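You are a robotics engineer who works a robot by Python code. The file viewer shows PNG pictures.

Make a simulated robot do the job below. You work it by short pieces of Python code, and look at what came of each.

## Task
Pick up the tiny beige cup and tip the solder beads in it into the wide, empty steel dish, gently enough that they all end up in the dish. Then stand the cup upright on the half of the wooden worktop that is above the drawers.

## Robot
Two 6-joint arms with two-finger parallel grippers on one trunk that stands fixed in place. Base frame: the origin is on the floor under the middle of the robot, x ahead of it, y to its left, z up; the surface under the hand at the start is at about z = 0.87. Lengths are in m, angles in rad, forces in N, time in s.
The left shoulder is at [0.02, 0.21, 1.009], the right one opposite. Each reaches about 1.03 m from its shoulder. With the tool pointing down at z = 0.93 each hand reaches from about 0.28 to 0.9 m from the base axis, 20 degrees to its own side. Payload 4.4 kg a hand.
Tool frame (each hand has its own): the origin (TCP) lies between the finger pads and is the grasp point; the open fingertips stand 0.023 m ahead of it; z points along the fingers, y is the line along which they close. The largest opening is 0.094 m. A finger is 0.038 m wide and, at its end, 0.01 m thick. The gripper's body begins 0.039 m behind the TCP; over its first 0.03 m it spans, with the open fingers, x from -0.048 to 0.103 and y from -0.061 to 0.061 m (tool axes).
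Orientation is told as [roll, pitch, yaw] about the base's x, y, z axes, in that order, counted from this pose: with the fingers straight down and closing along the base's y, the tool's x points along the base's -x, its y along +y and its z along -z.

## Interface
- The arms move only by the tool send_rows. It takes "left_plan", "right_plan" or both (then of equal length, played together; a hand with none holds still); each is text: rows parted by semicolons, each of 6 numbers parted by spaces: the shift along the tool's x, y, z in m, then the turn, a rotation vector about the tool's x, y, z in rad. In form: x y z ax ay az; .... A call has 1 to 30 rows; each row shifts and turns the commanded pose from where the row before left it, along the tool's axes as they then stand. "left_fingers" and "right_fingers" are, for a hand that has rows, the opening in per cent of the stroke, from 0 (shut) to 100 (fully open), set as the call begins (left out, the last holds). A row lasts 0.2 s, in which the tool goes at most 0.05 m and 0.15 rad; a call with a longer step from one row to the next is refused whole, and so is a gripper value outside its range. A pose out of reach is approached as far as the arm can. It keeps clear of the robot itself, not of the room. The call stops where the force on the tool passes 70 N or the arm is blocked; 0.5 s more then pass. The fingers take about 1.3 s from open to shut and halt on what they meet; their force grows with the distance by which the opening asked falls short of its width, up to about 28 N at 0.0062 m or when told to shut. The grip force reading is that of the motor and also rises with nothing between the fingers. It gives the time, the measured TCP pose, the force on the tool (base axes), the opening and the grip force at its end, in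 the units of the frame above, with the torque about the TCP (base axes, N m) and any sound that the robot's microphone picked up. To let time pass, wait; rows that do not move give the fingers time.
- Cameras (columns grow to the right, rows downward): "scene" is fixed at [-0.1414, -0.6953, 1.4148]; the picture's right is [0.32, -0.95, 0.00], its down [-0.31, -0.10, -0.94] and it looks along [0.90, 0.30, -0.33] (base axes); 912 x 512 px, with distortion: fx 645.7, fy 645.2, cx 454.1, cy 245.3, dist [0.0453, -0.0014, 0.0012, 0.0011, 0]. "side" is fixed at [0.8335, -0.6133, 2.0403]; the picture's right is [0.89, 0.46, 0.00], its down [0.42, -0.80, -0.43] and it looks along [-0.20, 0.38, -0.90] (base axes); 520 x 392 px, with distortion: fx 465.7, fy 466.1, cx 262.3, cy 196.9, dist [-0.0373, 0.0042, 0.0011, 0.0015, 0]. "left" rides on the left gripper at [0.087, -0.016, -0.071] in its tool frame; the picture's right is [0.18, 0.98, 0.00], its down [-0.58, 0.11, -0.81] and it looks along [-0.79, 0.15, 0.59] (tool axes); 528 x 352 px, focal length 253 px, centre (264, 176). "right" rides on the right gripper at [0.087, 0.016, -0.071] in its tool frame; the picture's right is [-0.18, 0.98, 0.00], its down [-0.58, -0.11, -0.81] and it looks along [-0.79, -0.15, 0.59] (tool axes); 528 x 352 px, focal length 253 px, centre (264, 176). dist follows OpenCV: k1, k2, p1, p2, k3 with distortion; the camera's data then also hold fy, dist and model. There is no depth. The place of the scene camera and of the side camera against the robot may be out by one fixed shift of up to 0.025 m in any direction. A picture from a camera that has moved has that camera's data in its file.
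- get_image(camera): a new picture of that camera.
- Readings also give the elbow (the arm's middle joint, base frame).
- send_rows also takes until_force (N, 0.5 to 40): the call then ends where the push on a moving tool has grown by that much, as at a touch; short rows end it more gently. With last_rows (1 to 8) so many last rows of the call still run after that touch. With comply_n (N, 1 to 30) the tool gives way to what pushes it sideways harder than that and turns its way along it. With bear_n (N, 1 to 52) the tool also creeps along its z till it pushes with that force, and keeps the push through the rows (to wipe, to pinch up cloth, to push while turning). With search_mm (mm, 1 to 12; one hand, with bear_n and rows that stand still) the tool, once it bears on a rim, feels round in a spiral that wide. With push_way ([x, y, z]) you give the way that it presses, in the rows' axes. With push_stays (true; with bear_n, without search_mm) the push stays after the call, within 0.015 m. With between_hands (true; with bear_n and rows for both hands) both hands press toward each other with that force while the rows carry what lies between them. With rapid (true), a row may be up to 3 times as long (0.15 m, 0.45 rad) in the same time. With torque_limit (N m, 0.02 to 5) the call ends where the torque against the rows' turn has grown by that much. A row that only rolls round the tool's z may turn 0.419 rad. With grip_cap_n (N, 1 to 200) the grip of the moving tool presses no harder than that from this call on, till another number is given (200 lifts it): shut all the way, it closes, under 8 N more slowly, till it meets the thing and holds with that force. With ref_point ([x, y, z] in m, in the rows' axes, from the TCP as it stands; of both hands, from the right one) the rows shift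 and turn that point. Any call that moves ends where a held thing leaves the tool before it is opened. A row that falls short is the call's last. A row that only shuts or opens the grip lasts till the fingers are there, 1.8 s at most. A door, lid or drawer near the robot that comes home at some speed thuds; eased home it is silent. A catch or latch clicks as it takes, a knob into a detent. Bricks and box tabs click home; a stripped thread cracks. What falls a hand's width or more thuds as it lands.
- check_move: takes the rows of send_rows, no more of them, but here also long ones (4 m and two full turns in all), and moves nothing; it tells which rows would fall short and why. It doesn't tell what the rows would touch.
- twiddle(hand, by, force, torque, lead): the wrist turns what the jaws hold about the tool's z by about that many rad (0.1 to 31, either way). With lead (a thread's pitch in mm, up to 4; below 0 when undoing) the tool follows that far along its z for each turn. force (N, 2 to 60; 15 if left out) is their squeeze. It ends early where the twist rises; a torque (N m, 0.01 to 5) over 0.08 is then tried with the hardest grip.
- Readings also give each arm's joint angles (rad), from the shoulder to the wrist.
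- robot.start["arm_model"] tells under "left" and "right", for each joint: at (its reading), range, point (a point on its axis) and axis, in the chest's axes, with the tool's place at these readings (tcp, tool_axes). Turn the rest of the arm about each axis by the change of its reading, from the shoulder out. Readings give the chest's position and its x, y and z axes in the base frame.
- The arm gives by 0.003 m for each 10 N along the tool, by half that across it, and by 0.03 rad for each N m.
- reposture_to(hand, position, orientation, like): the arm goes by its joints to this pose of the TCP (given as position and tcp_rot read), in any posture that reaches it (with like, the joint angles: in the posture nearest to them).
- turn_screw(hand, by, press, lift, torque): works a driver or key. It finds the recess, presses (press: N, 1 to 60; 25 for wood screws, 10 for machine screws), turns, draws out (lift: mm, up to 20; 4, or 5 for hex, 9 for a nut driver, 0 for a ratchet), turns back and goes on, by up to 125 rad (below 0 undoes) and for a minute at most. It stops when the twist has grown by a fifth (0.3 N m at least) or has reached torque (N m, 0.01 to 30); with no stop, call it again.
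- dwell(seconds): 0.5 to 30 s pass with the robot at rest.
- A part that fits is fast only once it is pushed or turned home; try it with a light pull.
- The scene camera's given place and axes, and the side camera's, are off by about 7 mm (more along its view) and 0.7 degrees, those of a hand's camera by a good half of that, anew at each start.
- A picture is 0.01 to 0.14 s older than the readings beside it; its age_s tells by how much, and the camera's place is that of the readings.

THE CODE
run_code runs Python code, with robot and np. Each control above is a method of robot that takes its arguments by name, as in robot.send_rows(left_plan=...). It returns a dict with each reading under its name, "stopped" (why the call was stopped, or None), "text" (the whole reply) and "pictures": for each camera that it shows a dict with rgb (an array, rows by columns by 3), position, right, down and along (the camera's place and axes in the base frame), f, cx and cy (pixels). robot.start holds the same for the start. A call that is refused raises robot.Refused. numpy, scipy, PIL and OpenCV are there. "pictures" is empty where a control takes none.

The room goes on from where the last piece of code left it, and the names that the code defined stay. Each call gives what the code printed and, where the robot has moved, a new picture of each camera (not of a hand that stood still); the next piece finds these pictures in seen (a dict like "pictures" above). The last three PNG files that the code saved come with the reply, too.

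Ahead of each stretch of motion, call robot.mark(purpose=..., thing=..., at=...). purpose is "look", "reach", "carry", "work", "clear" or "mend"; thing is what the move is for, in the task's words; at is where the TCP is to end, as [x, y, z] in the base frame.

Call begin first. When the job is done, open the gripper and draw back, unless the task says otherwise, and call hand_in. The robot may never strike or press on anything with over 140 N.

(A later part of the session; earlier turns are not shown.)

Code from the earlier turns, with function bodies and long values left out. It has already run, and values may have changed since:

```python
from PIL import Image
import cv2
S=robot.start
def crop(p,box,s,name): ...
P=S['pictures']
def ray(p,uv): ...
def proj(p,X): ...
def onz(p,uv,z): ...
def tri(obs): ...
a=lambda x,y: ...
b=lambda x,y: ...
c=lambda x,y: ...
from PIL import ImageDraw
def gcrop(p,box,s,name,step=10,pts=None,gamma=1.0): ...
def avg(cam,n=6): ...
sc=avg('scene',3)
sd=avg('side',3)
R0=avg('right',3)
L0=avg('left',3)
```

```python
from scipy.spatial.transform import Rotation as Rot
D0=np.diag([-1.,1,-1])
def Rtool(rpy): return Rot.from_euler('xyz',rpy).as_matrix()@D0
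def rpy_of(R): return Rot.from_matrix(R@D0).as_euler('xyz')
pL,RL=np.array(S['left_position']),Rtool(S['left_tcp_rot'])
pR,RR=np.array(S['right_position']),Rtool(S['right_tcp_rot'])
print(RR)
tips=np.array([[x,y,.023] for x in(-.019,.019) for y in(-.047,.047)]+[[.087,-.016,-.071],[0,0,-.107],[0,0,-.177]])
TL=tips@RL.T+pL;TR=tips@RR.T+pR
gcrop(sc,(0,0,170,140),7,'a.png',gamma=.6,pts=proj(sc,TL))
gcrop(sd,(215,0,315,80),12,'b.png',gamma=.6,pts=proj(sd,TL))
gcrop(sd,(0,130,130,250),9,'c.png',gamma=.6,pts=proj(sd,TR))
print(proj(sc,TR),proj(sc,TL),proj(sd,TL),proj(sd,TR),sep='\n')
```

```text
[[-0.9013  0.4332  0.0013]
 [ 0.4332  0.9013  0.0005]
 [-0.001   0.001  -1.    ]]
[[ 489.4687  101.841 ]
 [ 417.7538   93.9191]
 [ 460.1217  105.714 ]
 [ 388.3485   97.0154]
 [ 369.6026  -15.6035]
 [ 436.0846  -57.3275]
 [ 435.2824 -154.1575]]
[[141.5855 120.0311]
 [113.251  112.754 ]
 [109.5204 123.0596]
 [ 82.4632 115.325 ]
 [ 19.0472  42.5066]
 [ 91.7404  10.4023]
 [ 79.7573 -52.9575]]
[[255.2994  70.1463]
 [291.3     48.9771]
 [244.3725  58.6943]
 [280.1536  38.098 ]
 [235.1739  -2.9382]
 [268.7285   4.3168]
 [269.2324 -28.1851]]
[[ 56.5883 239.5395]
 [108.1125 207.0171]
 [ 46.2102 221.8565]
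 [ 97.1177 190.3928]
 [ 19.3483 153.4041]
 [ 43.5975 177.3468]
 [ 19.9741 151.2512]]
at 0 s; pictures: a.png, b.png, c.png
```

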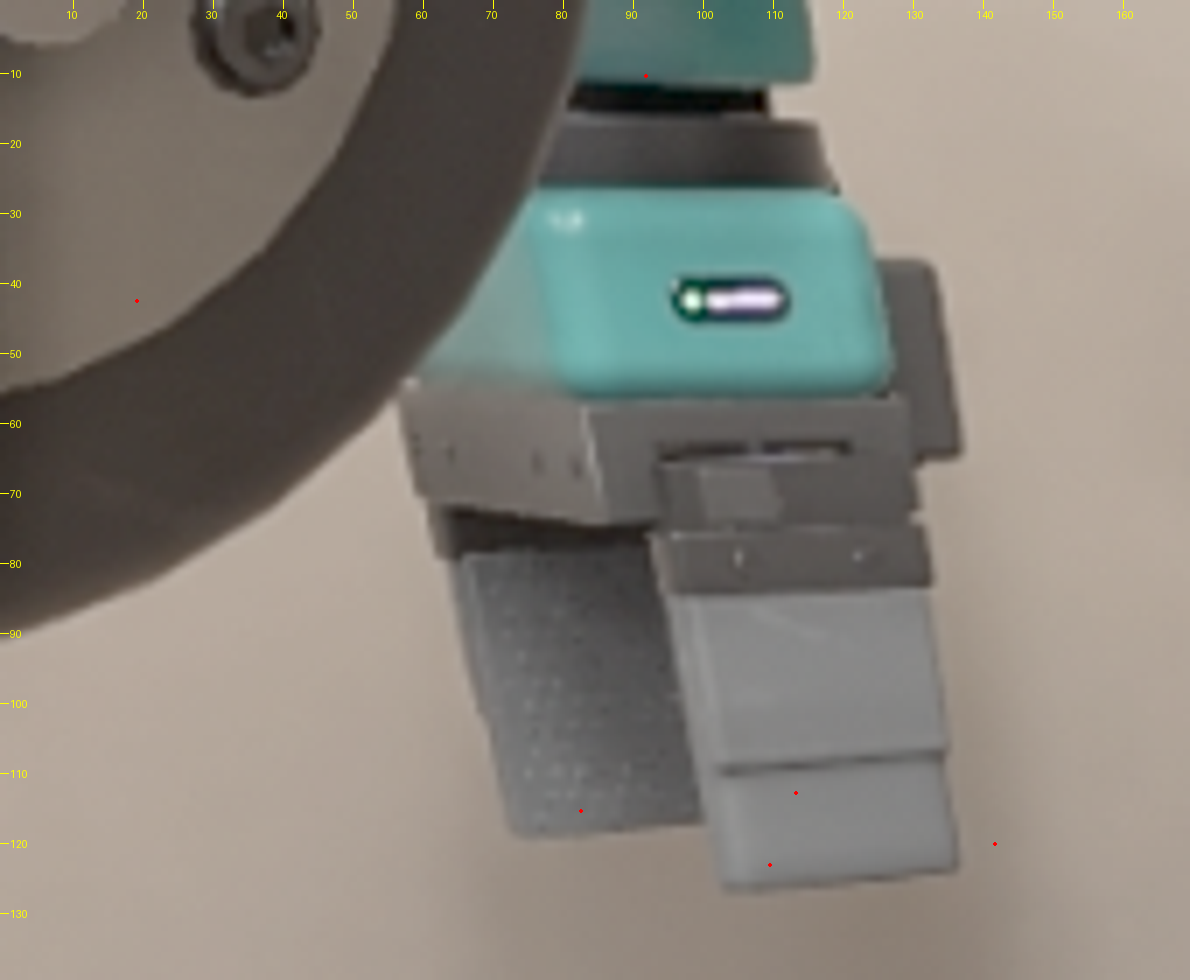

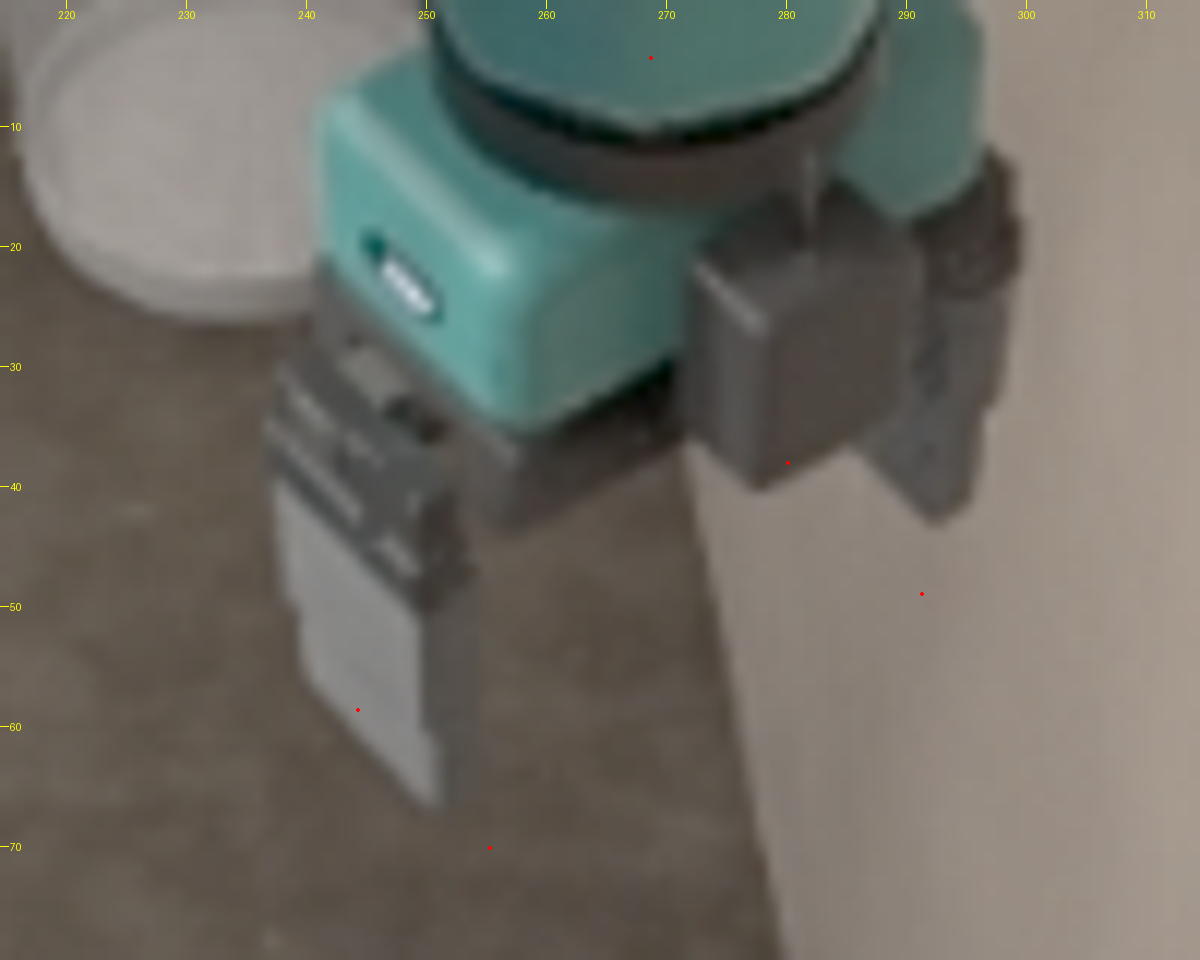

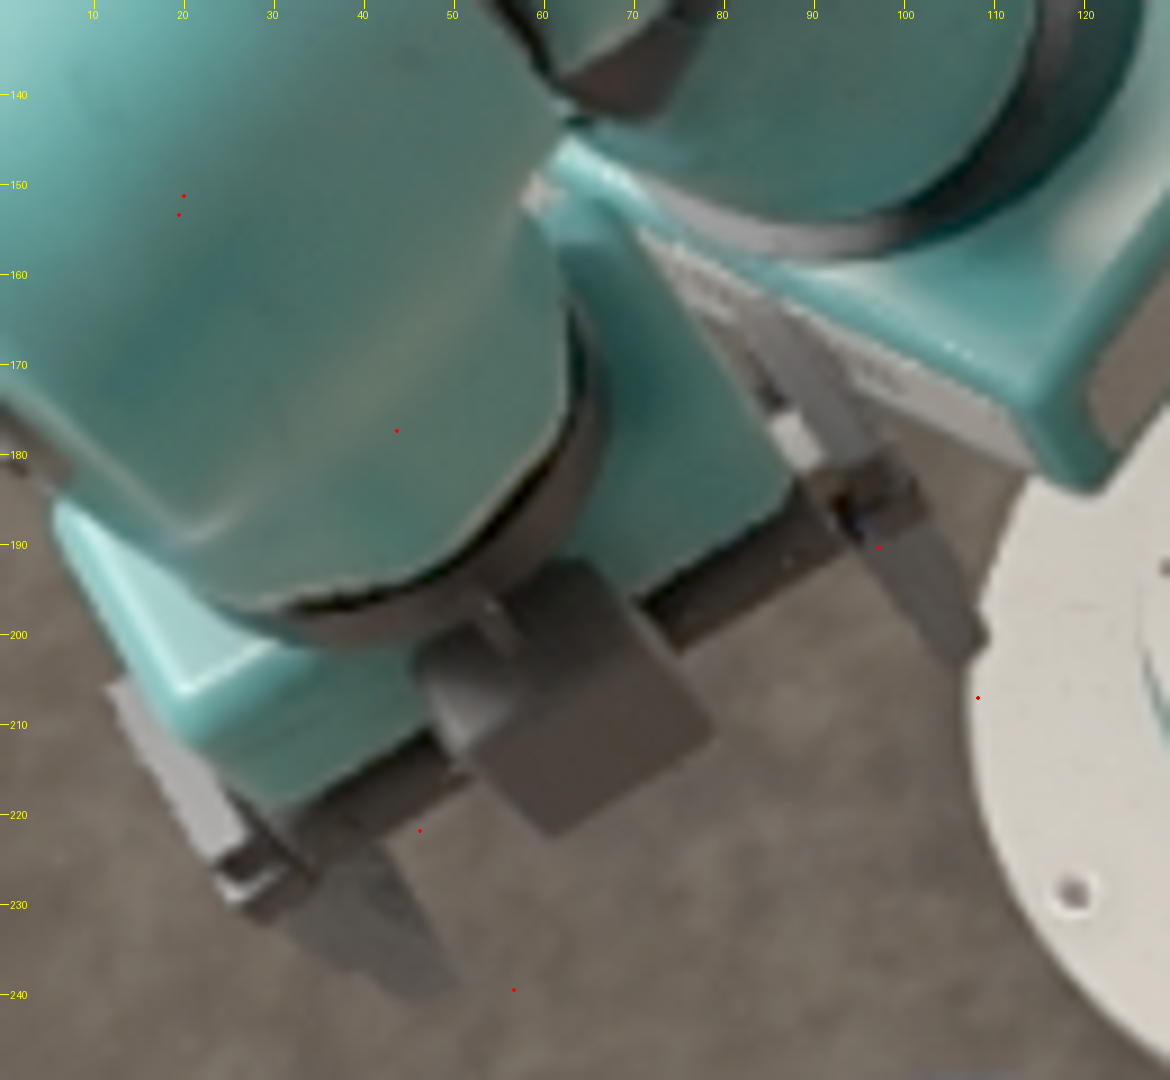

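```python
from scipy.optimize import least_squares
A6=lambda x,y:(440+x/6-.5,280+y/6-.5)
r5=lambda x,y:(264+x/5-.5,y/5-.5)
r5b=lambda x,y:(x/5-.5,y/5-.5)
obs={
'm1':{'sc':A6(130,1024),'sd':b(157,550),'L':c(124,139)},
'm2':{'sc':A6(230,941),'sd':b(207,607),'L':c(174,214),'R':r5(234,101)},
'm2b':{'sc':A6(280,909),'sd':b(226,637),'L':c(190,247),'R':r5(234,145)},
'm2c':{'sc':A6(327,897),'L':c(191,265),'R':r5(226,174)},
'm3':{'sc':a(505,578),'sd':b(353,447)},
'm4':{'sc':a(773,827),'sd':b(38,587)},
'knot':{'sc':a(470,217),'sd':b(965,481),'R':r5(940,350)},
'cFL':{'sc':a(73,219),'sd':b(1002,128),'L':c(1060,418)},
'cBL':{'sc':A6(832,63),'L':c(678,790)},
'seam':{'sc':a(213,897),'sd':b(60,250)},
'stFL':{'sc':A6(588,207),'R':r5(396,620)},
'stBL':{'sc':A6(1003,150),'R':r5(280,780)},
'stBR':{'sc':A6(1218,315),'R':r5(108,745)},
'iron':{'sc':A6(612,322),'R':r5(222,515),'sd':b(260,793)},
'plug':{'sc':A6(600,482),'R':r5(338,515)},
'brass':{'sc':A6(547,829),'R':r5(130,274),'sd':b(170,753)},
'cup':{'sc':A6(199,347),'sd':b(743,691)},
'dish':{'sc':a(310,219),'sd':b(455,241)},
'boxFR':{'sc':a(287,608),'L':c(421,90)},
'hotsw':{'sc':A6(1043,953),'R':r5b(1227,390)},
}
flat=['m1','m2','m2b','m2c','m3','m4','knot','cFL','cBL','seam']
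known=[('sc',TR[1],(409.8,95.2)),('sc',TR[2],(453.8,106.3)),('sc',TR[3],(380.5,98.3)),
('sc',TL[2],(102.6,126.7)),('sc',TL[3],(75.5,119.3)),
('sd',TL[0],(254.5,65)),('sd',TL[1],(292.2,43.7)),('sd',TR[0],(50.7,239)),('sd',TR[1],(106.5,204.5)),]
base={'sc':sc,'sd':sd,'L':L0,'R':R0}
def adj(p,d):
    q=dict(p);M=np.stack([p['right'],p['down'],p['along']],1)
    q['position']=p['position']+M@d[:3];M=M@Rot.from_rotvec(d[3:]).as_matrix()
    q['right'],q['down'],q['along']=M.T;return q
names=list(obs);cn=list(base)
def unpack(x): return {k:adj(base[k],x[6*i:6*i+6]) for i,k in enumerate(cn)},dict(zip(names,x[25:].reshape(-1,3))),x[24]
def res(x):
    C,X,z=unpack(x);r=[]
    for n in names:
        for k,uv in obs[n].items(): r+=list((proj(C[k],X[n])[0]-uv)/.6)
    for k,Xk,uv in known: r+=list((proj(C[k],Xk)[0]-uv)/1.2)
    for n in flat:r.append((X[n][2]-z)/.0005)
    for i,k in enumerate(cn):
        sp,sr=(.012,.008) if i<2 else (.0025,.005)
        r+=list(x[6*i:6*i+3]/sp)+list(x[6*i+3:6*i+6]/sr)
    return np.array(r)
x0=np.r_[np.zeros(24),.867,np.concatenate([tri([(base[k],uv) for k,uv in obs[n].items()])[0] for n in names])]
sol=least_squares(res,x0,loss='soft_l1',x_scale=.01)
C,X,zt=unpack(sol.x);print(sol.cost,zt,sol.x[:24].reshape(4,6))
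O=X['cFL'].copy();e1=X['seam']-O;e1[2]=0;e1/=np.linalg.norm(e1);e2=np.array([-e1[1],e1[0],0]);print(e1,e2)
st=lambda p:np.array([(p-O)@e1,(p-O)@e2,p[2]])
for n in names:print(n,X[n],st(X[n]),[np.round(proj(C[k],X[n])[0]-uv,1).tolist() for k,uv in obs[n].items()])
q=tri([(C['sc'],(496,92.7)),(C['sd'],(436,342.5))]);print('shelf',q,st(q[0]))
q=tri([(C['sc'],a(110,608)),(C['L'],c(848,145))]);print('handle post',q,st(q[0]))
for nm,uv in [('cable foot',A6(320,785)),('loop',A6(103,570)),('loop far',A6(190,515)),('cupbase front',A6(199,435))]:print(nm,st(onz(C['sc'],uv,zt)))
print('right back corner',st(onz(C['R'],r5b(277,470),zt)))
```

```text
16.299941784748388 0.8691756646045529 [[ 0.0017  0.005  -0.0026  0.0084  0.0078  0.005 ]
 [ 0.002   0.007   0.022   0.0037 -0.0039  0.0025]
 [ 0.0005  0.0024  0.0051 -0.0066  0.0046  0.0021]
 [-0.0009 -0.     -0.004   0.0023  0.0042  0.0013]]
[-0.8195 -0.573   0.    ] [ 0.573  -0.8195  0.    ]
m1 [ 0.5623 -0.4785  0.8692] [0.4602 0.1637 0.8692] [[0.1, -0.0], [-0.2, 0.0], [0.2, -0.1]]
m2 [ 0.5985 -0.4914  0.8692] [0.4379 0.1949 0.8692] [[-0.1, 0.1], [-0.1, 0.2], [-0.0, 0.3], [0.1, -0.2]]
m2b [ 0.6142 -0.4993  0.8692] [0.4296 0.2105 0.8692] [[0.1, 0.1], [0.0, 0.2], [-0.0, -0.0], [0.2, -0.1]]
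m2c [ 0.6225 -0.5084  0.8692] [0.4279 0.2227 0.8692] [[-0.1, -0.0], [0.0, 0.0], [-0.1, -0.0]]
m3 [ 0.6235 -0.3892  0.8692] [0.3589 0.1255 0.8692] [[-0.0, -0.0], [-0.0, 0.0]]
m4 [ 0.5201 -0.5203  0.8692] [0.5188 0.1738 0.8692] [[0.1, 0.0], [0.1, -0.1]]
knot [ 0.9021 -0.265   0.8692] [0.0594 0.1834 0.8692] [[0.7, 0.4], [0.0, -0.0], [0.6, -0.1]]
cFL [ 0.8457 -0.0807  0.869 ] [0.    0.    0.869] [[-0.1, -0.3], [-0.3, -0.4], [-0.2, 0.7]]
cBL [ 1.1745 -0.5538  0.8692] [0.0016 0.5762 0.8692] [[0.1, -0.2], [0.1, -0.5]]
seam [ 0.4372 -0.3663  0.8692] [0.4984 0.     0.8692] [[0.3, 0.1], [0.2, -0.8]]
stFL [ 0.8191 -0.5293  0.964 ] [0.2788 0.3524 0.964 ] [[-0.2, 0.1], [-0.1, 0.2]]
stBL [ 0.9004 -0.6325  0.9605] [0.2713 0.4836 0.9605] [[-0.2, 0.2], [-0.2, 0.5]]
stBR [ 0.8145 -0.6953  0.9593] [0.3777 0.4859 0.9593] [[0.1, -0.1], [0.1, -0.3]]
iron [ 0.6841 -0.5599  0.9981] [0.4069 0.3002 0.9981] [[-0.1, -0.2], [-0.7, -0.2], [0.4, -0.0]]
plug [ 0.8006 -0.5392  0.8913] [0.2996 0.35   0.8913] [[0.1, -0.0], [0.1, -0.1]]
brass [ 0.6228 -0.5596  0.8977] [0.4571 0.2648 0.8977] [[-0.4, 0.1], [-0.2, 0.5], [-0.1, 0.1]]
cup [ 0.8465 -0.4112  0.8903] [0.1887 0.2713 0.8903] [[-0.0, -0.0], [-0.0, 0.0]]
dish [ 0.6419 -0.3075  0.9944] [0.2969 0.0691 0.9944] [[-0.1, -0.0], [-0.0, 0.2]]
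boxFR [ 0.581  -0.3216  0.87  ] [0.3549 0.0458 0.87  ] [[0.1, -0.1], [0.1, -0.2]]
hotsw [ 0.6058 -0.6723  0.9011] [0.5356 0.3474 0.9011] [[0.0, -0.0], [0.0, -0.0]]
shelf (array([ 1.0154, -0.4024,  1.2979]), [0.0001, 0.0001]) [0.0452 0.3609 1.2979]
handle post (array([ 0.7012, -0.1726,  0.7617]), [0.0015, 0.0015]) [ 0.1711 -0.0074  0.7617]
cable foot [0.3837 0.2374 0.8692]
loop [0.2683 0.2169 0.8692]
loop far [0.2467 0.2493 0.8692]
cupbase front [0.2028 0.2668 0.8692]
right back corner [0.9956 0.5748 0.8692]
at 0 s; pictures: none, as the robot has not moved
```

```python
AM=S['arm_model']['right'];chest=np.array(S['chest position'])*[0,0,1]+[0,0,.0008]
q0=np.array(AM['at']);PT=np.array(AM['point']);AX=np.array(AM['axis']);RG=np.array(AM['range'])
def fk(q):
    R=np.eye(3);t=np.zeros(3);pts=[]
    for i in range(7):
        pts.append(R@PT[i]+t+chest)
        if i==2: continue
        Ri=Rot.from_rotvec(AX[i]/np.linalg.norm(AX[i])*(q[i]-q0[i])).as_matrix()
        t=t+R@(PT[i]-Ri@PT[i]);R=R@Ri
    return R@np.array(AM['tcp'])+t+chest,R@np.array(AM['tool_axes']).T,np.array(pts)
J=[0,1,3,4,5,6]
def ik(p,R,q):
    def f(x):
        qq=np.zeros(7);qq[J]=x;pp,Rr,_=fk(qq)
        return np.r_[pp-p,.2*Rot.from_matrix(Rr@R.T).as_rotvec()]
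    s=least_squares(f,np.array(q)[J]);qq=np.zeros(7);qq[J]=s.x;return qq,np.linalg.norm(s.fun)
def Rg(psi,th):
    psi,th=np.radians([psi,th]);u=np.array([np.cos(psi),np.sin(psi),0]);w=np.array([0,0,1.])
    z=u*np.sin(th)-w*np.cos(th);x=u*np.cos(th)+w*np.sin(th);return np.stack([x,np.cross(z,x),z],1)
bs=lambda s,t,z:np.r_[(O+s*e1+t*e2)[:2],z]
ang=np.linspace(0,2*np.pi,48,endpoint=False)
circ=lambda c_,r,z:np.stack([c_[0]+r*np.cos(ang),c_[1]+r*np.sin(ang),z+0*ang],1)
dishrim=circ(X['dish'],.051,.995)
cable=np.concatenate([np.linspace(bs(.384,.237,.87),bs(.40,.26,1.0),10),np.linspace(bs(.40,.26,1.005),bs(.407,.3,1.0),5)])
stn=np.concatenate([np.linspace(bs(.27,.35,.964),bs(.385,.35,.964),10),np.linspace(bs(.27,.35,.964),bs(.27,.35,.87),10)])
def dseg(Pn,a_,b_):
    d=b_-a_;t=np.clip((Pn-a_)@d/(d@d),0,1);return np.linalg.norm(Pn-a_-t[:,None]*d,axis=1).min()
for th in(45,50,55):
  for psi in(-5,5,15,25,35):
    R=Rg(psi,th);p=np.r_[X['cup'][:2],.901]
    q,e=ik(p,R,[.2,.9,0,.7,-.8,.6,-2.2]);_,_,pts=fk(q)
    print(th,psi,q.round(2),round(e,4),'wrist',st(pts[5]).round(3),[round(min(dseg(o,pts[4],pts[5]),dseg(o,pts[5],p-.04*R[:,2])),3) for o in(dishrim,cable,stn)])
gcrop(C['sc'],(320,295,420,425),8,'a.png',pts=proj(C['sc'],np.r_[circ(X['dish'],.05,.9944),circ(X['dish'],.038,.968)]))
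gcrop(C['sd'],(215,215,325,355),7,'b.png',pts=proj(C['sd'],np.r_[circ(X['dish'],.05,.9944),circ(X['dish'],.038,.968),circ(X['cup'],.0147,.8903)[::4]]))
gcrop(C['sc'],(455,325,490,360),24,'c.png',pts=proj(C['sc'],np.r_[circ(X['cup'],.0147,.8903),circ(X['cup'],.0147,.8692)]))
```

```text
45 -5 [ 0.3   0.88  0.    1.45 -2.22  0.1  -1.31] 0.0 wrist [0.285 0.191 1.026] [np.float64(0.075), np.float64(0.128), np.float64(0.114)]
45 5 [ 0.2   0.89  0.    1.4  -0.74  0.06 -2.85] 0.0003 wrist [0.297 0.209 1.026] [np.float64(0.087), np.float64(0.116), np.float64(0.109)]
45 15 [ 0.35  0.89  0.    1.38 -2.21 -0.21 -1.61] 0.0 wrist [0.306 0.229 1.026] [np.float64(0.107), np.float64(0.092), np.float64(0.102)]
45 25 [ 0.38  0.92  0.    1.29 -2.35 -0.39 -1.61] 0.0 wrist [0.312 0.25  1.026] [np.float64(0.124), np.float64(0.076), np.float64(0.092)]
45 35 [ 0.4   0.96  0.    1.18 -2.44 -0.58 -1.64] 0.0 wrist [0.314 0.271 1.026] [np.float64(0.14), np.float64(0.066), np.float64(0.08)]
50 -5 [ 0.35  0.89  0.    1.35 -3.02  0.05 -0.55] 0.0 wrist [0.293 0.184 1.015] [np.float64(0.066), np.float64(0.12), np.float64(0.114)]
50 5 [ 0.19  0.89  0.    1.34 -0.2   0.02 -3.38] 0.002 wrist [0.307 0.205 1.014] [np.float64(0.08), np.float64(0.108), np.float64(0.109)]
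50 15 [ 0.3   0.88  0.    1.46 -1.46 -0.19 -2.32] 0.0 wrist [0.316 0.225 1.015] [np.float64(0.099), np.float64(0.087), np.float64(0.102)]
50 25 [ 0.37  0.91  0.    1.38 -1.97 -0.36 -1.97] 0.0 wrist [0.322 0.248 1.015] [np.float64(0.12), np.float64(0.068), np.float64(0.092)]
50 35 [ 0.4   0.95  0.    1.25 -2.21 -0.56 -1.86] 0.0 wrist [0.324 0.271 1.015] [np.float64(0.138), np.float64(0.054), np.float64(0.079)]
55 -5 [ 0.34  0.9   0.    1.25  2.56  0.05 -6.13] 0.0 wrist [0.3   0.178 1.003] [np.float64(0.057), np.float64(0.118), np.float64(0.114)]
55 5 [ 0.19  0.89  0.    1.39 -0.27 -0.11 -3.32] 0.0 wrist [0.314 0.199 1.003] [np.float64(0.071), np.float64(0.104), np.float64(0.109)]
55 15 [ 0.28  0.88  0.    1.48 -1.11 -0.25 -2.65] 0.0 wrist [0.325 0.222 1.003] [np.float64(0.093), np.float64(0.081), np.float64(0.102)]
55 25 [ 0.35  0.9   0.    1.42 -1.65 -0.39 -2.27] 0.0 wrist [0.331 0.246 1.003] [np.float64(0.116), np.float64(0.06), np.float64(0.092)]
55 35 [ 0.4   0.94  0.    1.31 -1.99 -0.56 -2.07] 0.0 wrist [0.334 0.271 1.003] [np.float64(0.137), np.float64(0.043), np.float64(0.079)]
at 0 s; pictures: a.png, b.png, c.png
```

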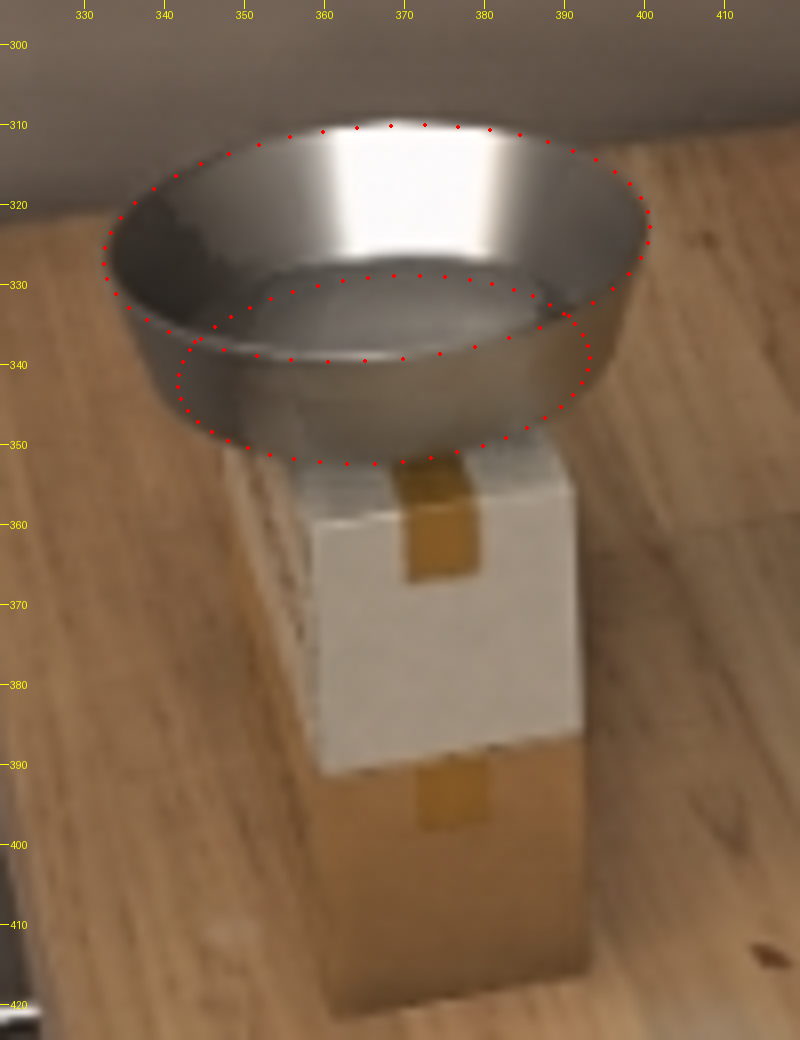

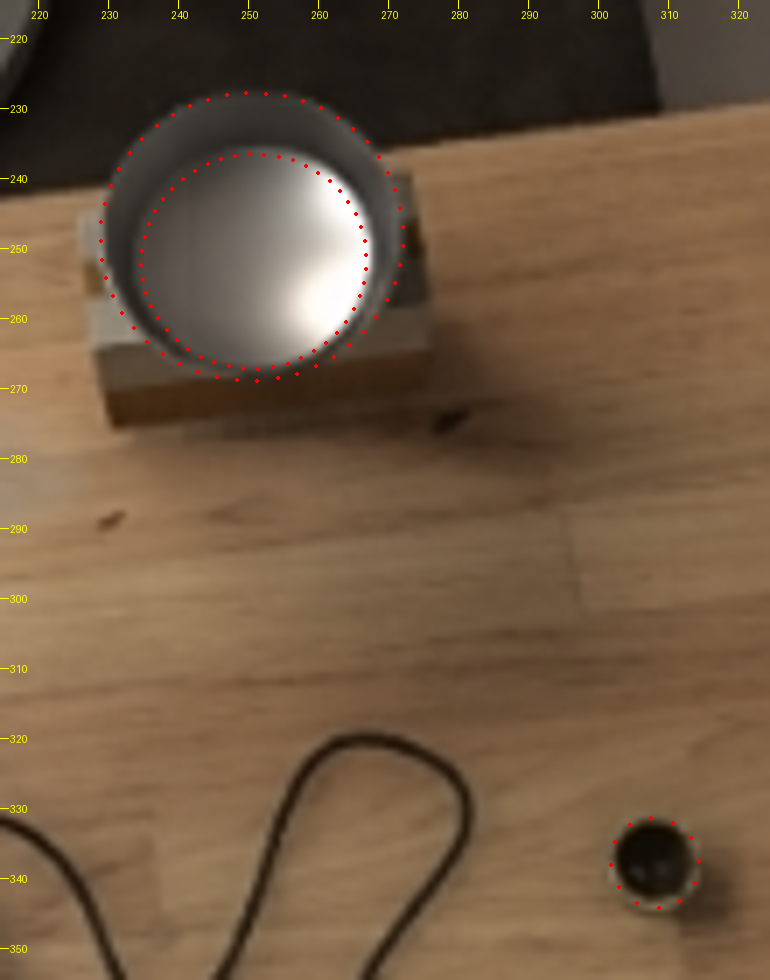

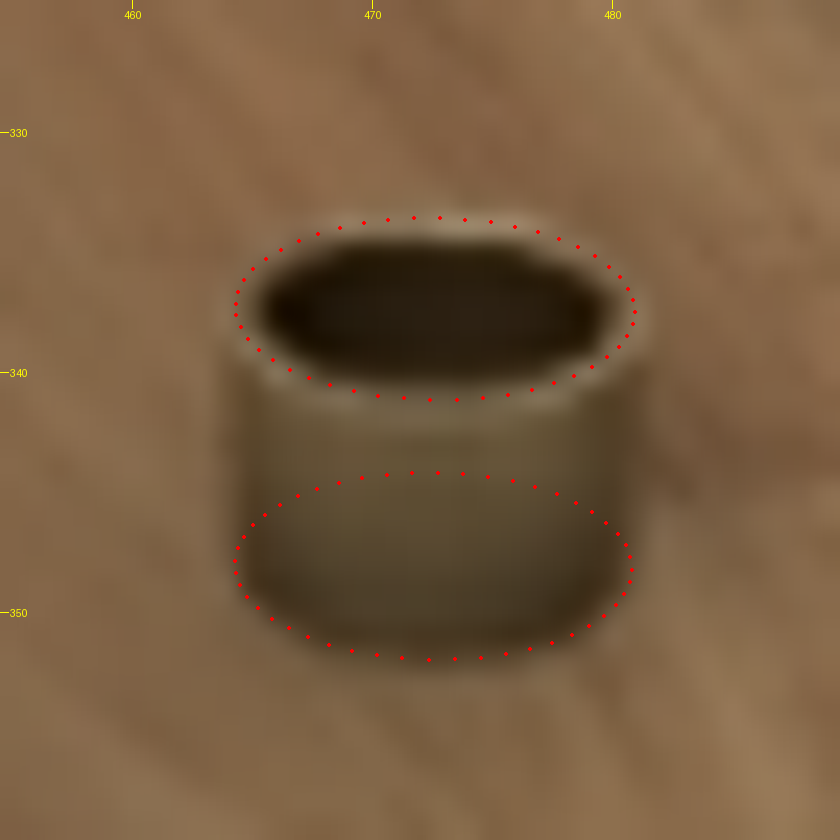

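```python
from scipy.spatial.transform import Slerp
PSI,TH=18,50
RG0=Rg(PSI,TH);u0=np.array([np.cos(np.radians(PSI)),np.sin(np.radians(PSI)),0]);up=np.array([0,0,1.])
pg=np.r_[X['cup'][:2],zt+.033]-.005*u0
ppre=pg+.085*up-.02*u0
cmd=[pR.copy(),Rtool([0,0,-.4485])]
def rows(poses,start=None):
    p,R=start or cmd;out=[];mx=[0,0]
    for p2,R2 in poses:
        d=R.T@(p2-p);w=Rot.from_matrix(R.T@R2).as_rotvec()
        mx=[max(mx[0],np.linalg.norm(d)),max(mx[1],np.linalg.norm(w))]
        out.append(' '.join('%.6f'%v for v in np.r_[d,w]));p,R=p2,R2
    return '; '.join(out),mx
def ease(n,a=.25,b=.25):
    t=(np.arange(n*20)+.5)/(n*20);v=np.ones_like(t)
    if a:v=np.minimum(v,np.sin(np.minimum(t/a,1)*np.pi/2))
    if b:v=np.minimum(v,np.sin(np.minimum((1-t)/b,1)*np.pi/2))
    s=np.cumsum(v);return (s/s[-1])[19::20]
qpre,e=ik(ppre,RG0,[.3,.8,0,1.46,1.7,.25,.8]);print(qpre,e)
path=[]
for s in ease(24,.2,.3):
    q=q0+(qpre-q0)*s;p,R,_=fk(q);path.append((p,Rot.from_matrix(R).as_matrix()))
path[-1]=(ppre,RG0)
handpts=np.array([[x,y,z] for x in(-.048,.103) for y in(-.061,.061) for z in(-.039,-.09)]+[[x,y,.023] for x in(-.019,.019) for y in(-.057,.057)])
def audit(path,q):
    for p,R in path:
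        q,e=ik(p,R,q);pts=fk(q)[2];H=np.array([st(h) for h in handpts@R.T+p])
        print(st(p).round(3),q[J].round(2),'w',st(pts[5]).round(2),'smin %.2f tmax %.2f zmin %.3f'%(H[:,0].min(),H[:,1].max(),H[:,2].min()),np.round([min(dseg(o,pts[4],pts[5]),dseg(o,pts[5],p-.04*R[:,2])) for o in(dishrim,cable,stn)],3))
    return q
audit(path,q0)
txt,mx=rows(path);print(mx)
print(robot.check_move(right_plan=txt)['text'])
```

```text
[0.2021 0.772  0.     1.2048 0.4029 0.3877 2.1605] 9.798883513663917e-11
[0.57  0.098 1.367] [ 0.03  0.05  1.34 -0.35  1.73  0.37] w [0.57 0.1  1.54] smin 0.49 tmax 0.17 zmin 1.343 [0.469 0.466 0.542]
[0.558 0.103 1.359] [ 0.03  0.07  1.33 -0.33  1.7   0.41] w [0.56 0.1  1.54] smin 0.48 tmax 0.17 zmin 1.334 [0.457 0.453 0.53 ]
[0.539 0.111 1.347] [ 0.04  0.09  1.33 -0.3   1.65  0.48] w [0.55 0.11 1.52] smin 0.47 tmax 0.18 zmin 1.320 [0.439 0.434 0.51 ]
[0.515 0.12  1.332] [ 0.05  0.13  1.32 -0.27  1.59  0.56] w [0.54 0.12 1.51] smin 0.45 tmax 0.19 zmin 1.302 [0.416 0.41  0.487]
[0.49  0.13  1.314] [ 0.06  0.16  1.31 -0.23  1.52  0.65] w [0.52 0.13 1.49] smin 0.43 tmax 0.19 zmin 1.282 [0.392 0.385 0.461]
[0.465 0.139 1.297] [ 0.07  0.2   1.31 -0.19  1.45  0.75] w [0.5  0.14 1.47] smin 0.40 tmax 0.20 zmin 1.262 [0.369 0.36  0.436]
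[0.441 0.148 1.279] [ 0.08  0.24  1.3  -0.15  1.38  0.84] w [0.49 0.15 1.45] smin 0.38 tmax 0.20 zmin 1.241 [0.346 0.336 0.412]
[0.418 0.157 1.261] [ 0.08  0.27  1.29 -0.11  1.31  0.93] w [0.48 0.16 1.43] smin 0.36 tmax 0.21 zmin 1.220 [0.323 0.313 0.389]
[0.396 0.165 1.243] [ 0.09  0.31  1.29 -0.08  1.24  1.02] w [0.46 0.17 1.41] smin 0.33 tmax 0.23 zmin 1.199 [0.301 0.291 0.366]
[0.374 0.174 1.224] [ 0.1   0.35  1.28 -0.04  1.17  1.11] w [0.45 0.18 1.38] smin 0.31 tmax 0.24 zmin 1.178 [0.28  0.27  0.345]
[0.353 0.182 1.205] [0.11 0.39 1.27 0.   1.1  1.21] w [0.44 0.19 1.36] smin 0.28 tmax 0.25 zmin 1.157 [0.26  0.25  0.323]
[0.334 0.19  1.186] [0.12 0.42 1.27 0.04 1.03 1.3 ] w [0.42 0.19 1.34] smin 0.26 tmax 0.26 zmin 1.137 [0.241 0.231 0.302]
[0.315 0.198 1.167] [0.13 0.46 1.26 0.08 0.97 1.39] w [0.41 0.2  1.32] smin 0.24 tmax 0.27 zmin 1.117 [0.222 0.214 0.281]
[0.298 0.206 1.147] [0.14 0.5  1.25 0.12 0.9  1.48] w [0.4  0.2  1.29] smin 0.23 tmax 0.28 zmin 1.097 [0.204 0.199 0.259]
[0.282 0.214 1.127] [0.15 0.53 1.25 0.16 0.83 1.57] w [0.39 0.21 1.27] smin 0.21 tmax 0.29 zmin 1.077 [0.188 0.185 0.238]
[0.267 0.222 1.106] [0.15 0.57 1.24 0.2  0.76 1.67] w [0.38 0.21 1.24] smin 0.20 tmax 0.30 zmin 1.058 [0.174 0.174 0.216]
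[0.254 0.23  1.085] [0.16 0.61 1.23 0.23 0.69 1.76] w [0.37 0.22 1.22] smin 0.19 tmax 0.30 zmin 1.039 [0.161 0.165 0.194]
[0.242 0.238 1.064] [0.17 0.65 1.23 0.27 0.62 1.85] w [0.36 0.22 1.19] smin 0.19 tmax 0.31 zmin 1.021 [0.152 0.157 0.173]
[0.232 0.245 1.044] [0.18 0.68 1.22 0.31 0.56 1.93] w [0.36 0.22 1.17] smin 0.19 tmax 0.31 zmin 1.004 [0.145 0.147 0.154]
[0.225 0.252 1.025] [0.19 0.71 1.22 0.34 0.5  2.01] w [0.35 0.22 1.14] smin 0.18 tmax 0.31 zmin 0.988 [0.142 0.137 0.138]
[0.219 0.257 1.009] [0.19 0.74 1.21 0.37 0.45 2.07] w [0.35 0.22 1.13] smin 0.17 tmax 0.32 zmin 0.975 [0.14  0.128 0.125]
[0.215 0.261 0.997] [0.2  0.76 1.21 0.39 0.42 2.12] w [0.34 0.22 1.11] smin 0.16 tmax 0.33 zmin 0.966 [0.137 0.12  0.117]
[0.213 0.263 0.99 ] [0.2  0.77 1.21 0.4  0.4  2.15] w [0.34 0.22 1.1 ] smin 0.16 tmax 0.33 zmin 0.960 [0.135 0.116 0.112]
[0.213 0.264 0.987] [0.2  0.77 1.2  0.4  0.39 2.16] w [0.34 0.22 1.1 ] smin 0.16 tmax 0.33 zmin 0.958 [0.134 0.114 0.11 ]
[np.float64(0.031920745098712185), np.float64(0.13943640010350453)]
every row is in reach
at 0 s; pictures: scene, side
```

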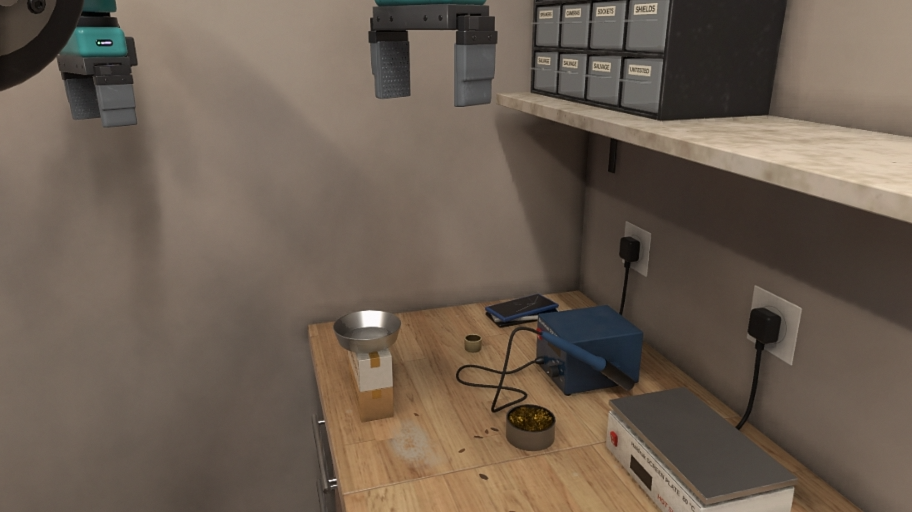

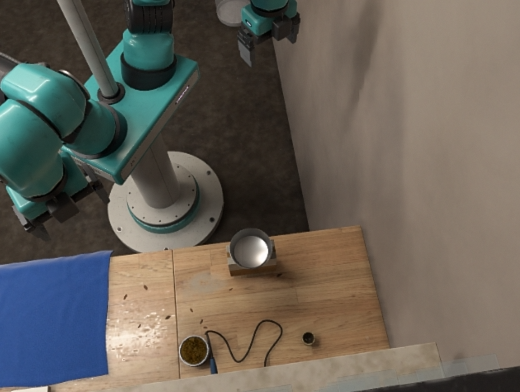

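```python
def links(q):
    R=np.eye(3);t=np.zeros(3);pts=[];axs=[]
    for i in range(7):
        pts.append(R@PT[i]+t+chest);axs.append(R@AX[i])
        if i==2: continue
        Ri=Rot.from_rotvec(AX[i]/np.linalg.norm(AX[i])*(q[i]-q0[i])).as_matrix()
        t=t+R@(PT[i]-Ri@PT[i]);R=R@Ri
    W=pts[4]+axs[4]*((pts[5]-pts[4])@axs[4]);p,Rt,_=fk(q)
    return [(pts[3],pts[4]),(pts[4],W),(W,pts[5]),(pts[5],p-.04*Rt[:,2])]
def clr(q): return np.round([min(dseg(o,*s) for s in links(q)) for o in(dishrim,cable,stn)],3)
for th in(40,45,50,55):
  for psi in(10,15,20,25,30,35):
    R=Rg(psi,th);p=pg
    q,e=ik(p,R,qpre);Lk=links(q)
    print(th,psi,q[J].round(2),round(e,4),'W',st(Lk[2][0]).round(3),'wrist',st(Lk[2][1]).round(3),clr(q))
```

```text
40 10 [ 0.18  0.9   1.23 -0.14  0.3   2.78] 0.0 W [0.252 0.17  1.054] wrist [0.297 0.222 1.038] [0.083 0.115 0.105]
40 15 [0.19 0.92 1.16 0.03 0.38 2.54] 0.0 W [0.252 0.187 1.063] wrist [0.3   0.231 1.038] [0.1   0.109 0.101]
40 20 [0.2  0.93 1.11 0.15 0.46 2.36] 0.0 W [0.254 0.202 1.07 ] wrist [0.303 0.241 1.038] [0.112 0.104 0.097]
40 25 [0.21 0.94 1.05 0.23 0.55 2.22] 0.0 W [0.256 0.215 1.074] wrist [0.306 0.25  1.038] [0.122 0.1   0.092]
40 30 [0.22 0.96 1.   0.28 0.63 2.11] 0.0 W [0.257 0.228 1.077] wrist [0.307 0.26  1.038] [0.13  0.099 0.087]
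40 35 [0.23 0.98 0.94 0.31 0.72 2.01] 0.0 W [0.258 0.24  1.079] wrist [0.307 0.27  1.038] [0.136 0.099 0.082]
45 10 [0.19 0.9  1.24 0.02 0.22 2.61] 0.0 W [0.258 0.172 1.052] wrist [0.307 0.217 1.027] [0.082 0.105 0.105]
45 15 [0.2  0.91 1.17 0.22 0.32 2.35] 0.0 W [0.261 0.192 1.063] wrist [0.311 0.227 1.027] [0.101 0.097 0.101]
45 20 [0.22 0.92 1.12 0.33 0.41 2.18] 0.0 W [0.264 0.209 1.068] wrist [0.314 0.238 1.027] [0.114 0.091 0.097]
45 25 [0.23 0.93 1.06 0.39 0.5  2.06] 0.0 W [0.268 0.223 1.071] wrist [0.317 0.248 1.027] [0.125 0.087 0.092]
45 30 [0.24 0.95 1.01 0.43 0.59 1.96] 0.0 W [0.27  0.236 1.073] wrist [0.318 0.259 1.027] [0.133 0.085 0.087]
45 35 [0.25 0.97 0.96 0.46 0.69 1.89] 0.0 W [0.271 0.248 1.075] wrist [0.319 0.27  1.027] [0.139 0.085 0.081]
50 10 [0.2  0.89 1.22 0.35 0.18 2.29] 0.0 W [0.266 0.185 1.057] wrist [0.316 0.213 1.016] [0.089 0.097 0.105]
50 15 [0.22 0.9  1.16 0.49 0.28 2.08] 0.0 W [0.272 0.204 1.063] wrist [0.321 0.224 1.016] [0.104 0.088 0.101]
50 20 [0.24 0.92 1.11 0.56 0.38 1.96] 0.0 W [0.277 0.22  1.066] wrist [0.324 0.235 1.016] [0.116 0.08  0.097]
50 25 [0.25 0.93 1.07 0.59 0.48 1.87] 0.0 W [0.281 0.233 1.068] wrist [0.327 0.246 1.016] [0.128 0.075 0.092]
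50 30 [0.27 0.95 1.02 0.6  0.58 1.8 ] 0.0 W [0.283 0.246 1.069] wrist [0.329 0.258 1.016] [0.136 0.072 0.086]
50 35 [0.28 0.97 0.96 0.61 0.67 1.75] 0.0 W [0.284 0.257 1.069] wrist [0.329 0.27  1.016] [0.143 0.072 0.08 ]
55 10 [0.24 0.9  1.18 0.79 0.18 1.84] 0.0 W [0.282 0.208 1.059] wrist [0.325 0.209 1.004] [0.092 0.09  0.105]
55 15 [0.25 0.9  1.14 0.81 0.28 1.76] 0.0 W [0.288 0.222 1.061] wrist [0.33  0.22  1.004] [0.104 0.08  0.101]
55 20 [0.27 0.92 1.11 0.81 0.38 1.71] 0.0 W [0.292 0.234 1.061] wrist [0.334 0.232 1.004] [0.117 0.072 0.097]
55 25 [0.28 0.93 1.07 0.8  0.48 1.67] 0.0 W [0.295 0.245 1.061] wrist [0.336 0.245 1.004] [0.129 0.066 0.092]
55 30 [0.29 0.95 1.02 0.78 0.58 1.64] 0.0 W [0.297 0.256 1.061] wrist [0.338 0.257 1.004] [0.14  0.062 0.086]
55 35 [0.3  0.97 0.97 0.76 0.68 1.61] 0.0 W [0.298 0.267 1.061] wrist [0.338 0.27  1.004] [0.147 0.062 0.08 ]
at 0 s; pictures: none, as the robot has not moved
```

```python
PSI,TH=14,50
RG0=Rg(PSI,TH);uv_=lambda psi:np.array([np.cos(np.radians(psi)),np.sin(np.radians(psi)),0]);u0=uv_(PSI)
pg=np.r_[X['cup'][:2],zt+.033]-.005*u0
lipT=RG0.T@(X['cup']+.014*u0-pg);print(lipT)
qg,_=ik(pg,RG0,qpre)
for pp in(55,70,85,100):
    q=qg
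    for al in(0,30,60,80,100,115,130):
        R=Rg(pp,TH-al);lip=X['dish']-.008*uv_(pp)+up*(.01+max(0,60-al)/60*.04);p=lip-R@lipT
        q,e=ik(p,R,q);Lk=links(q)
        print(pp,al,q[J].round(2),round(e,4),'W',st(Lk[2][0]).round(3),'wrist',st(Lk[2][1]).round(3),clr(q),'left hand %.2f'%min(dseg(np.array([pL]),*s) for s in Lk))
```

```text
[ 0.0031 -0.      0.0222]
55 0 [0.2  0.42 1.65 0.69 0.79 1.47] 0.0 W [0.405 0.116 1.224] wrist [0.45  0.125 1.17 ] [0.087 0.191 0.287] left hand 0.41
55 30 [ 0.02  0.45  1.68 -0.08  0.81  2.17] 0.0 W [0.333 0.04  1.23 ] wrist [0.371 0.096 1.21 ] [0.089 0.209 0.294] left hand 0.32
55 60 [-0.08  0.58  1.64 -0.53  1.14  2.56] 0.0 W [ 0.259 -0.007  1.194] wrist [0.275 0.061 1.201] [0.087 0.225 0.299] left hand 0.26
55 80 [-0.13  0.69  1.56 -0.7   1.44  2.67] 0.0 W [ 0.209 -0.03   1.162] wrist [0.213 0.039 1.178] [0.072 0.239 0.303] left hand 0.23
55 100 [-0.15  0.81  1.5  -0.84  1.72  2.72] 0.0 W [ 0.168 -0.047  1.113] wrist [0.163 0.02  1.135] [0.053 0.25  0.305] left hand 0.22
55 115 [-0.15  0.9   1.46 -0.93  1.93  2.73] 0.0 W [ 0.147 -0.054  1.066] wrist [0.136 0.01  1.091] [0.039 0.255 0.306] left hand 0.22
55 130 [-0.14  0.98  1.44 -1.04  2.12  2.74] 0.0 W [ 0.138 -0.058  1.015] wrist [0.121 0.005 1.042] [0.023 0.257 0.305] left hand 0.24
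70 0 [0.21 0.49 1.52 0.62 1.04 1.36] 0.0 W [0.385 0.149 1.223] wrist [0.43  0.162 1.17 ] [0.087 0.176 0.271] left hand 0.42
70 30 [ 0.04  0.49  1.6  -0.02  0.94  1.87] 0.0 W [0.322 0.061 1.234] wrist [0.362 0.115 1.21 ] [0.089 0.204 0.288] left hand 0.33
70 60 [-0.09  0.57  1.67 -0.57  1.1   2.33] 0.0 W [ 0.265 -0.013  1.192] wrist [0.278 0.056 1.201] [0.087 0.225 0.299] left hand 0.26
70 80 [-0.14  0.65  1.66 -0.81  1.33  2.51] 0.0 W [ 0.227 -0.049  1.158] wrist [0.224 0.018 1.178] [0.072 0.242 0.308] left hand 0.23
70 100 [-0.17  0.76  1.65 -1.    1.58  2.62] 0.0 W [ 0.197 -0.076  1.108] wrist [ 0.18  -0.013  1.135] [0.053 0.255 0.314] left hand 0.21
70 115 [-0.17  0.84  1.64 -1.11  1.78  2.67] 0.0 W [ 0.182 -0.088  1.062] wrist [ 0.157 -0.029  1.091] [0.039 0.261 0.316] left hand 0.22
70 130 [-0.16  0.92  1.64 -1.22  1.98  2.7 ] 0.0 W [ 0.176 -0.094  1.013] wrist [ 0.143 -0.039  1.042] [0.023 0.263 0.316] left hand 0.23
85 0 [0.21 0.57 1.37 0.55 1.29 1.26] 0.0 W [0.357 0.175 1.221] wrist [0.401 0.194 1.17 ] [0.087 0.164 0.254] left hand 0.42
85 30 [ 0.04  0.53  1.52 -0.    1.06  1.61] 0.0 W [0.307 0.077 1.235] wrist [0.348 0.13  1.21 ] [0.089 0.201 0.282] left hand 0.33
85 60 [-0.09  0.56  1.69 -0.61  1.05  2.1 ] 0.0 W [ 0.271 -0.018  1.19 ] wrist [0.282 0.051 1.201] [0.087 0.225 0.299] left hand 0.26
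85 80 [-0.15  0.61  1.76 -0.93  1.21  2.36] 0.0 W [ 0.251 -0.064  1.154] wrist [0.24  0.001 1.178] [0.072 0.243 0.312] left hand 0.23
85 100 [-0.18  0.69  1.8  -1.17  1.44  2.54] 0.0 W [ 0.233 -0.097  1.104] wrist [ 0.205 -0.04   1.135] [0.053 0.257 0.321] left hand 0.22
85 115 [-0.18  0.77  1.81 -1.3   1.63  2.63] 0.0 W [ 0.225 -0.113  1.06 ] wrist [ 0.187 -0.062  1.091] [0.039 0.264 0.324] left hand 0.22
85 130 [-0.16  0.85  1.82 -1.43  1.84  2.69] 0.0 W [ 0.222 -0.12   1.012] wrist [ 0.176 -0.075  1.042] [0.023 0.267 0.326] left hand 0.23
100 0 [0.19 0.66 1.22 0.47 1.52 1.15] 0.0 W [0.322 0.191 1.219] wrist [0.366 0.217 1.17 ] [0.087 0.162 0.242] left hand 0.41
100 30 [ 0.04  0.57  1.45 -0.01  1.18  1.37] 0.0 W [0.29  0.088 1.234] wrist [0.33  0.141 1.21 ] [0.089 0.2   0.278] left hand 0.33
100 60 [-0.09  0.54  1.72 -0.64  1.    1.86] 0.0 W [ 0.277 -0.021  1.189] wrist [0.287 0.048 1.201] [0.087 0.225 0.299] left hand 0.26
100 80 [-0.14  0.57  1.85 -1.05  1.08  2.21] 0.0 W [ 0.277 -0.074  1.15 ] wrist [ 0.259 -0.011  1.178] [0.072 0.244 0.314] left hand 0.23
100 100 [-0.16  0.63  1.93 -1.36  1.29  2.47] 0.0 W [ 0.275 -0.109  1.101] wrist [ 0.237 -0.06   1.135] [0.053 0.258 0.326] left hand 0.23
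100 115 [-0.16  0.7   1.97 -1.52  1.49  2.61] 0.0 W [ 0.273 -0.125  1.059] wrist [ 0.225 -0.086  1.091] [0.039 0.265 0.331] left hand 0.24
100 130 [-0.15  0.78  1.99 -1.66  1.72  2.7 ] 0.0 W [ 0.273 -0.133  1.012] wrist [ 0.218 -0.101  1.042] [0.023 0.267 0.333] left hand 0.25
at 0 s; pictures: none, as the robot has not moved
```

```python
def audit(path,q,every=1):
    for i,(p,R) in enumerate(path):
        q,e=ik(p,R,q);H=np.array([st(h) for h in handpts@R.T+p]);Lk=links(q)
        if i%every==0 or i==len(path)-1: print(i,st(p).round(3),q[J].round(2),'W',st(Lk[2][0]).round(2),'smin %.2f tmax %.2f zmin %.3f'%(H[:,0].min(),H[:,1].max(),H[:,2].min()),clr(q))
    return q
log=[]
def go(path,**kw):
    txt,mx=rows(path);assert mx[0]<=.05 and mx[1]<=.15,mx
    r=robot.send_rows(right_plan=txt,**kw)
    cmd[:]=path[-1];log.append(r)
    p=np.array(r['right_position']);R=Rtool(r['right_tcp_rot'])
    print('stopped',r['stopped'],'t',r['t'],'pos',p,'err',p-cmd[0],Rot.from_matrix(R@cmd[1].T).as_rotvec(),'F',r['right_contact_force'],'w',r['right_width'],r['right_grip_force'],r['right_joint angles'])
    return r
ppre=pg+.075*up-.015*u0
qpre,e=ik(ppre,RG0,qg)
path=[]
for s in ease(24,.2,.3):
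    q=q0+(qpre-q0)*s;p,R,_=fk(q);path.append((p,Rot.from_matrix(R).as_matrix()))
path[-1]=(ppre,RG0)
audit(path,q0,4);print(rows(path)[1])
robot.mark(purpose='reach',thing='tiny beige cup',at=pg.tolist())
r=go(path,right_fingers=65);print(r['text'])
```

```text
0 [0.57  0.098 1.367] [ 0.03  0.05  1.34 -0.35  1.73  0.37] W [0.53 0.04 1.54] smin 0.49 tmax 0.17 zmin 1.343 [0.469 0.466 0.542]
4 [0.488 0.132 1.313] [ 0.06  0.17  1.32 -0.24  1.5   0.68] W [0.47 0.08 1.5 ] smin 0.43 tmax 0.19 zmin 1.280 [0.39  0.382 0.459]
8 [0.392 0.169 1.239] [ 0.09  0.32  1.3  -0.11  1.21  1.07] W [0.41 0.12 1.42] smin 0.33 tmax 0.23 zmin 1.196 [0.298 0.286 0.362]
12 [0.31  0.202 1.161] [0.12 0.47 1.28 0.03 0.92 1.46] W [0.36 0.15 1.34] smin 0.23 tmax 0.28 zmin 1.111 [0.217 0.21  0.275]
16 [0.248 0.233 1.077] [0.15 0.62 1.26 0.17 0.62 1.86] W [0.32 0.17 1.24] smin 0.19 tmax 0.30 zmin 1.031 [0.156 0.164 0.187]
20 [0.214 0.258 0.999] [0.18 0.75 1.24 0.29 0.37 2.19] W [0.29 0.18 1.16] smin 0.16 tmax 0.32 zmin 0.966 [0.134 0.128 0.122]
23 [0.207 0.264 0.977] [0.19 0.78 1.24 0.32 0.3  2.29] W [0.29 0.18 1.13] smin 0.15 tmax 0.33 zmin 0.948 [0.126 0.115 0.11 ]
[np.float64(0.032795588968407986), np.float64(0.14215778782570804)]
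stopped None t 5.3 pos [ 0.8271 -0.4153  0.9783] err [0.     0.0007 0.0011] [-0.      0.0027 -0.004 ] F [-0.3, 0.2, 0.4] w 0.061 0.1 [0.185, 0.782, 0.0, 1.239, 0.312, 0.298, 2.299]
t: 5.3
left_position: [0.5308, -0.0019, 1.3162]
left_tcp_rot: [0.001, 0.0, -0.448]
left_contact_force: [0.0, -0.1, 0.3]
left_torque: [-0.01, -0.01, 0.03]
left_width: 0.0939
left_grip_force: 0.0
left_joint angles: [-0.73, 0.471, 0.0, 1.299, -0.258, 1.609, 0.302]
left_elbow: [0.2056, 0.1878, 1.4432]
right_position: [0.8271, -0.4153, 0.9783]
right_tcp_rot: [-0.001, 0.87, -2.902]
right_contact_force: [-0.3, 0.2, 0.4]
right_torque: [0.01, 0.0, -0.02]
right_width: 0.061
right_grip_force: 0.1
right_joint angles: [0.185, 0.782, 0.0, 1.239, 0.312, 0.298, 2.299]
right_elbow: [0.3717, -0.3774, 1.2728]
right joints allow a turn about the tool's z of: [0.698, -5.236]
chest position: [-0.001, -0.0005, 1.0082]
chest axes: [[1.0, 0.0, 0.0], [0.0, 1.0, 0.0], [0.0, 0.0, 1.0]]
at 5 s; pictures: scene, right, side
```

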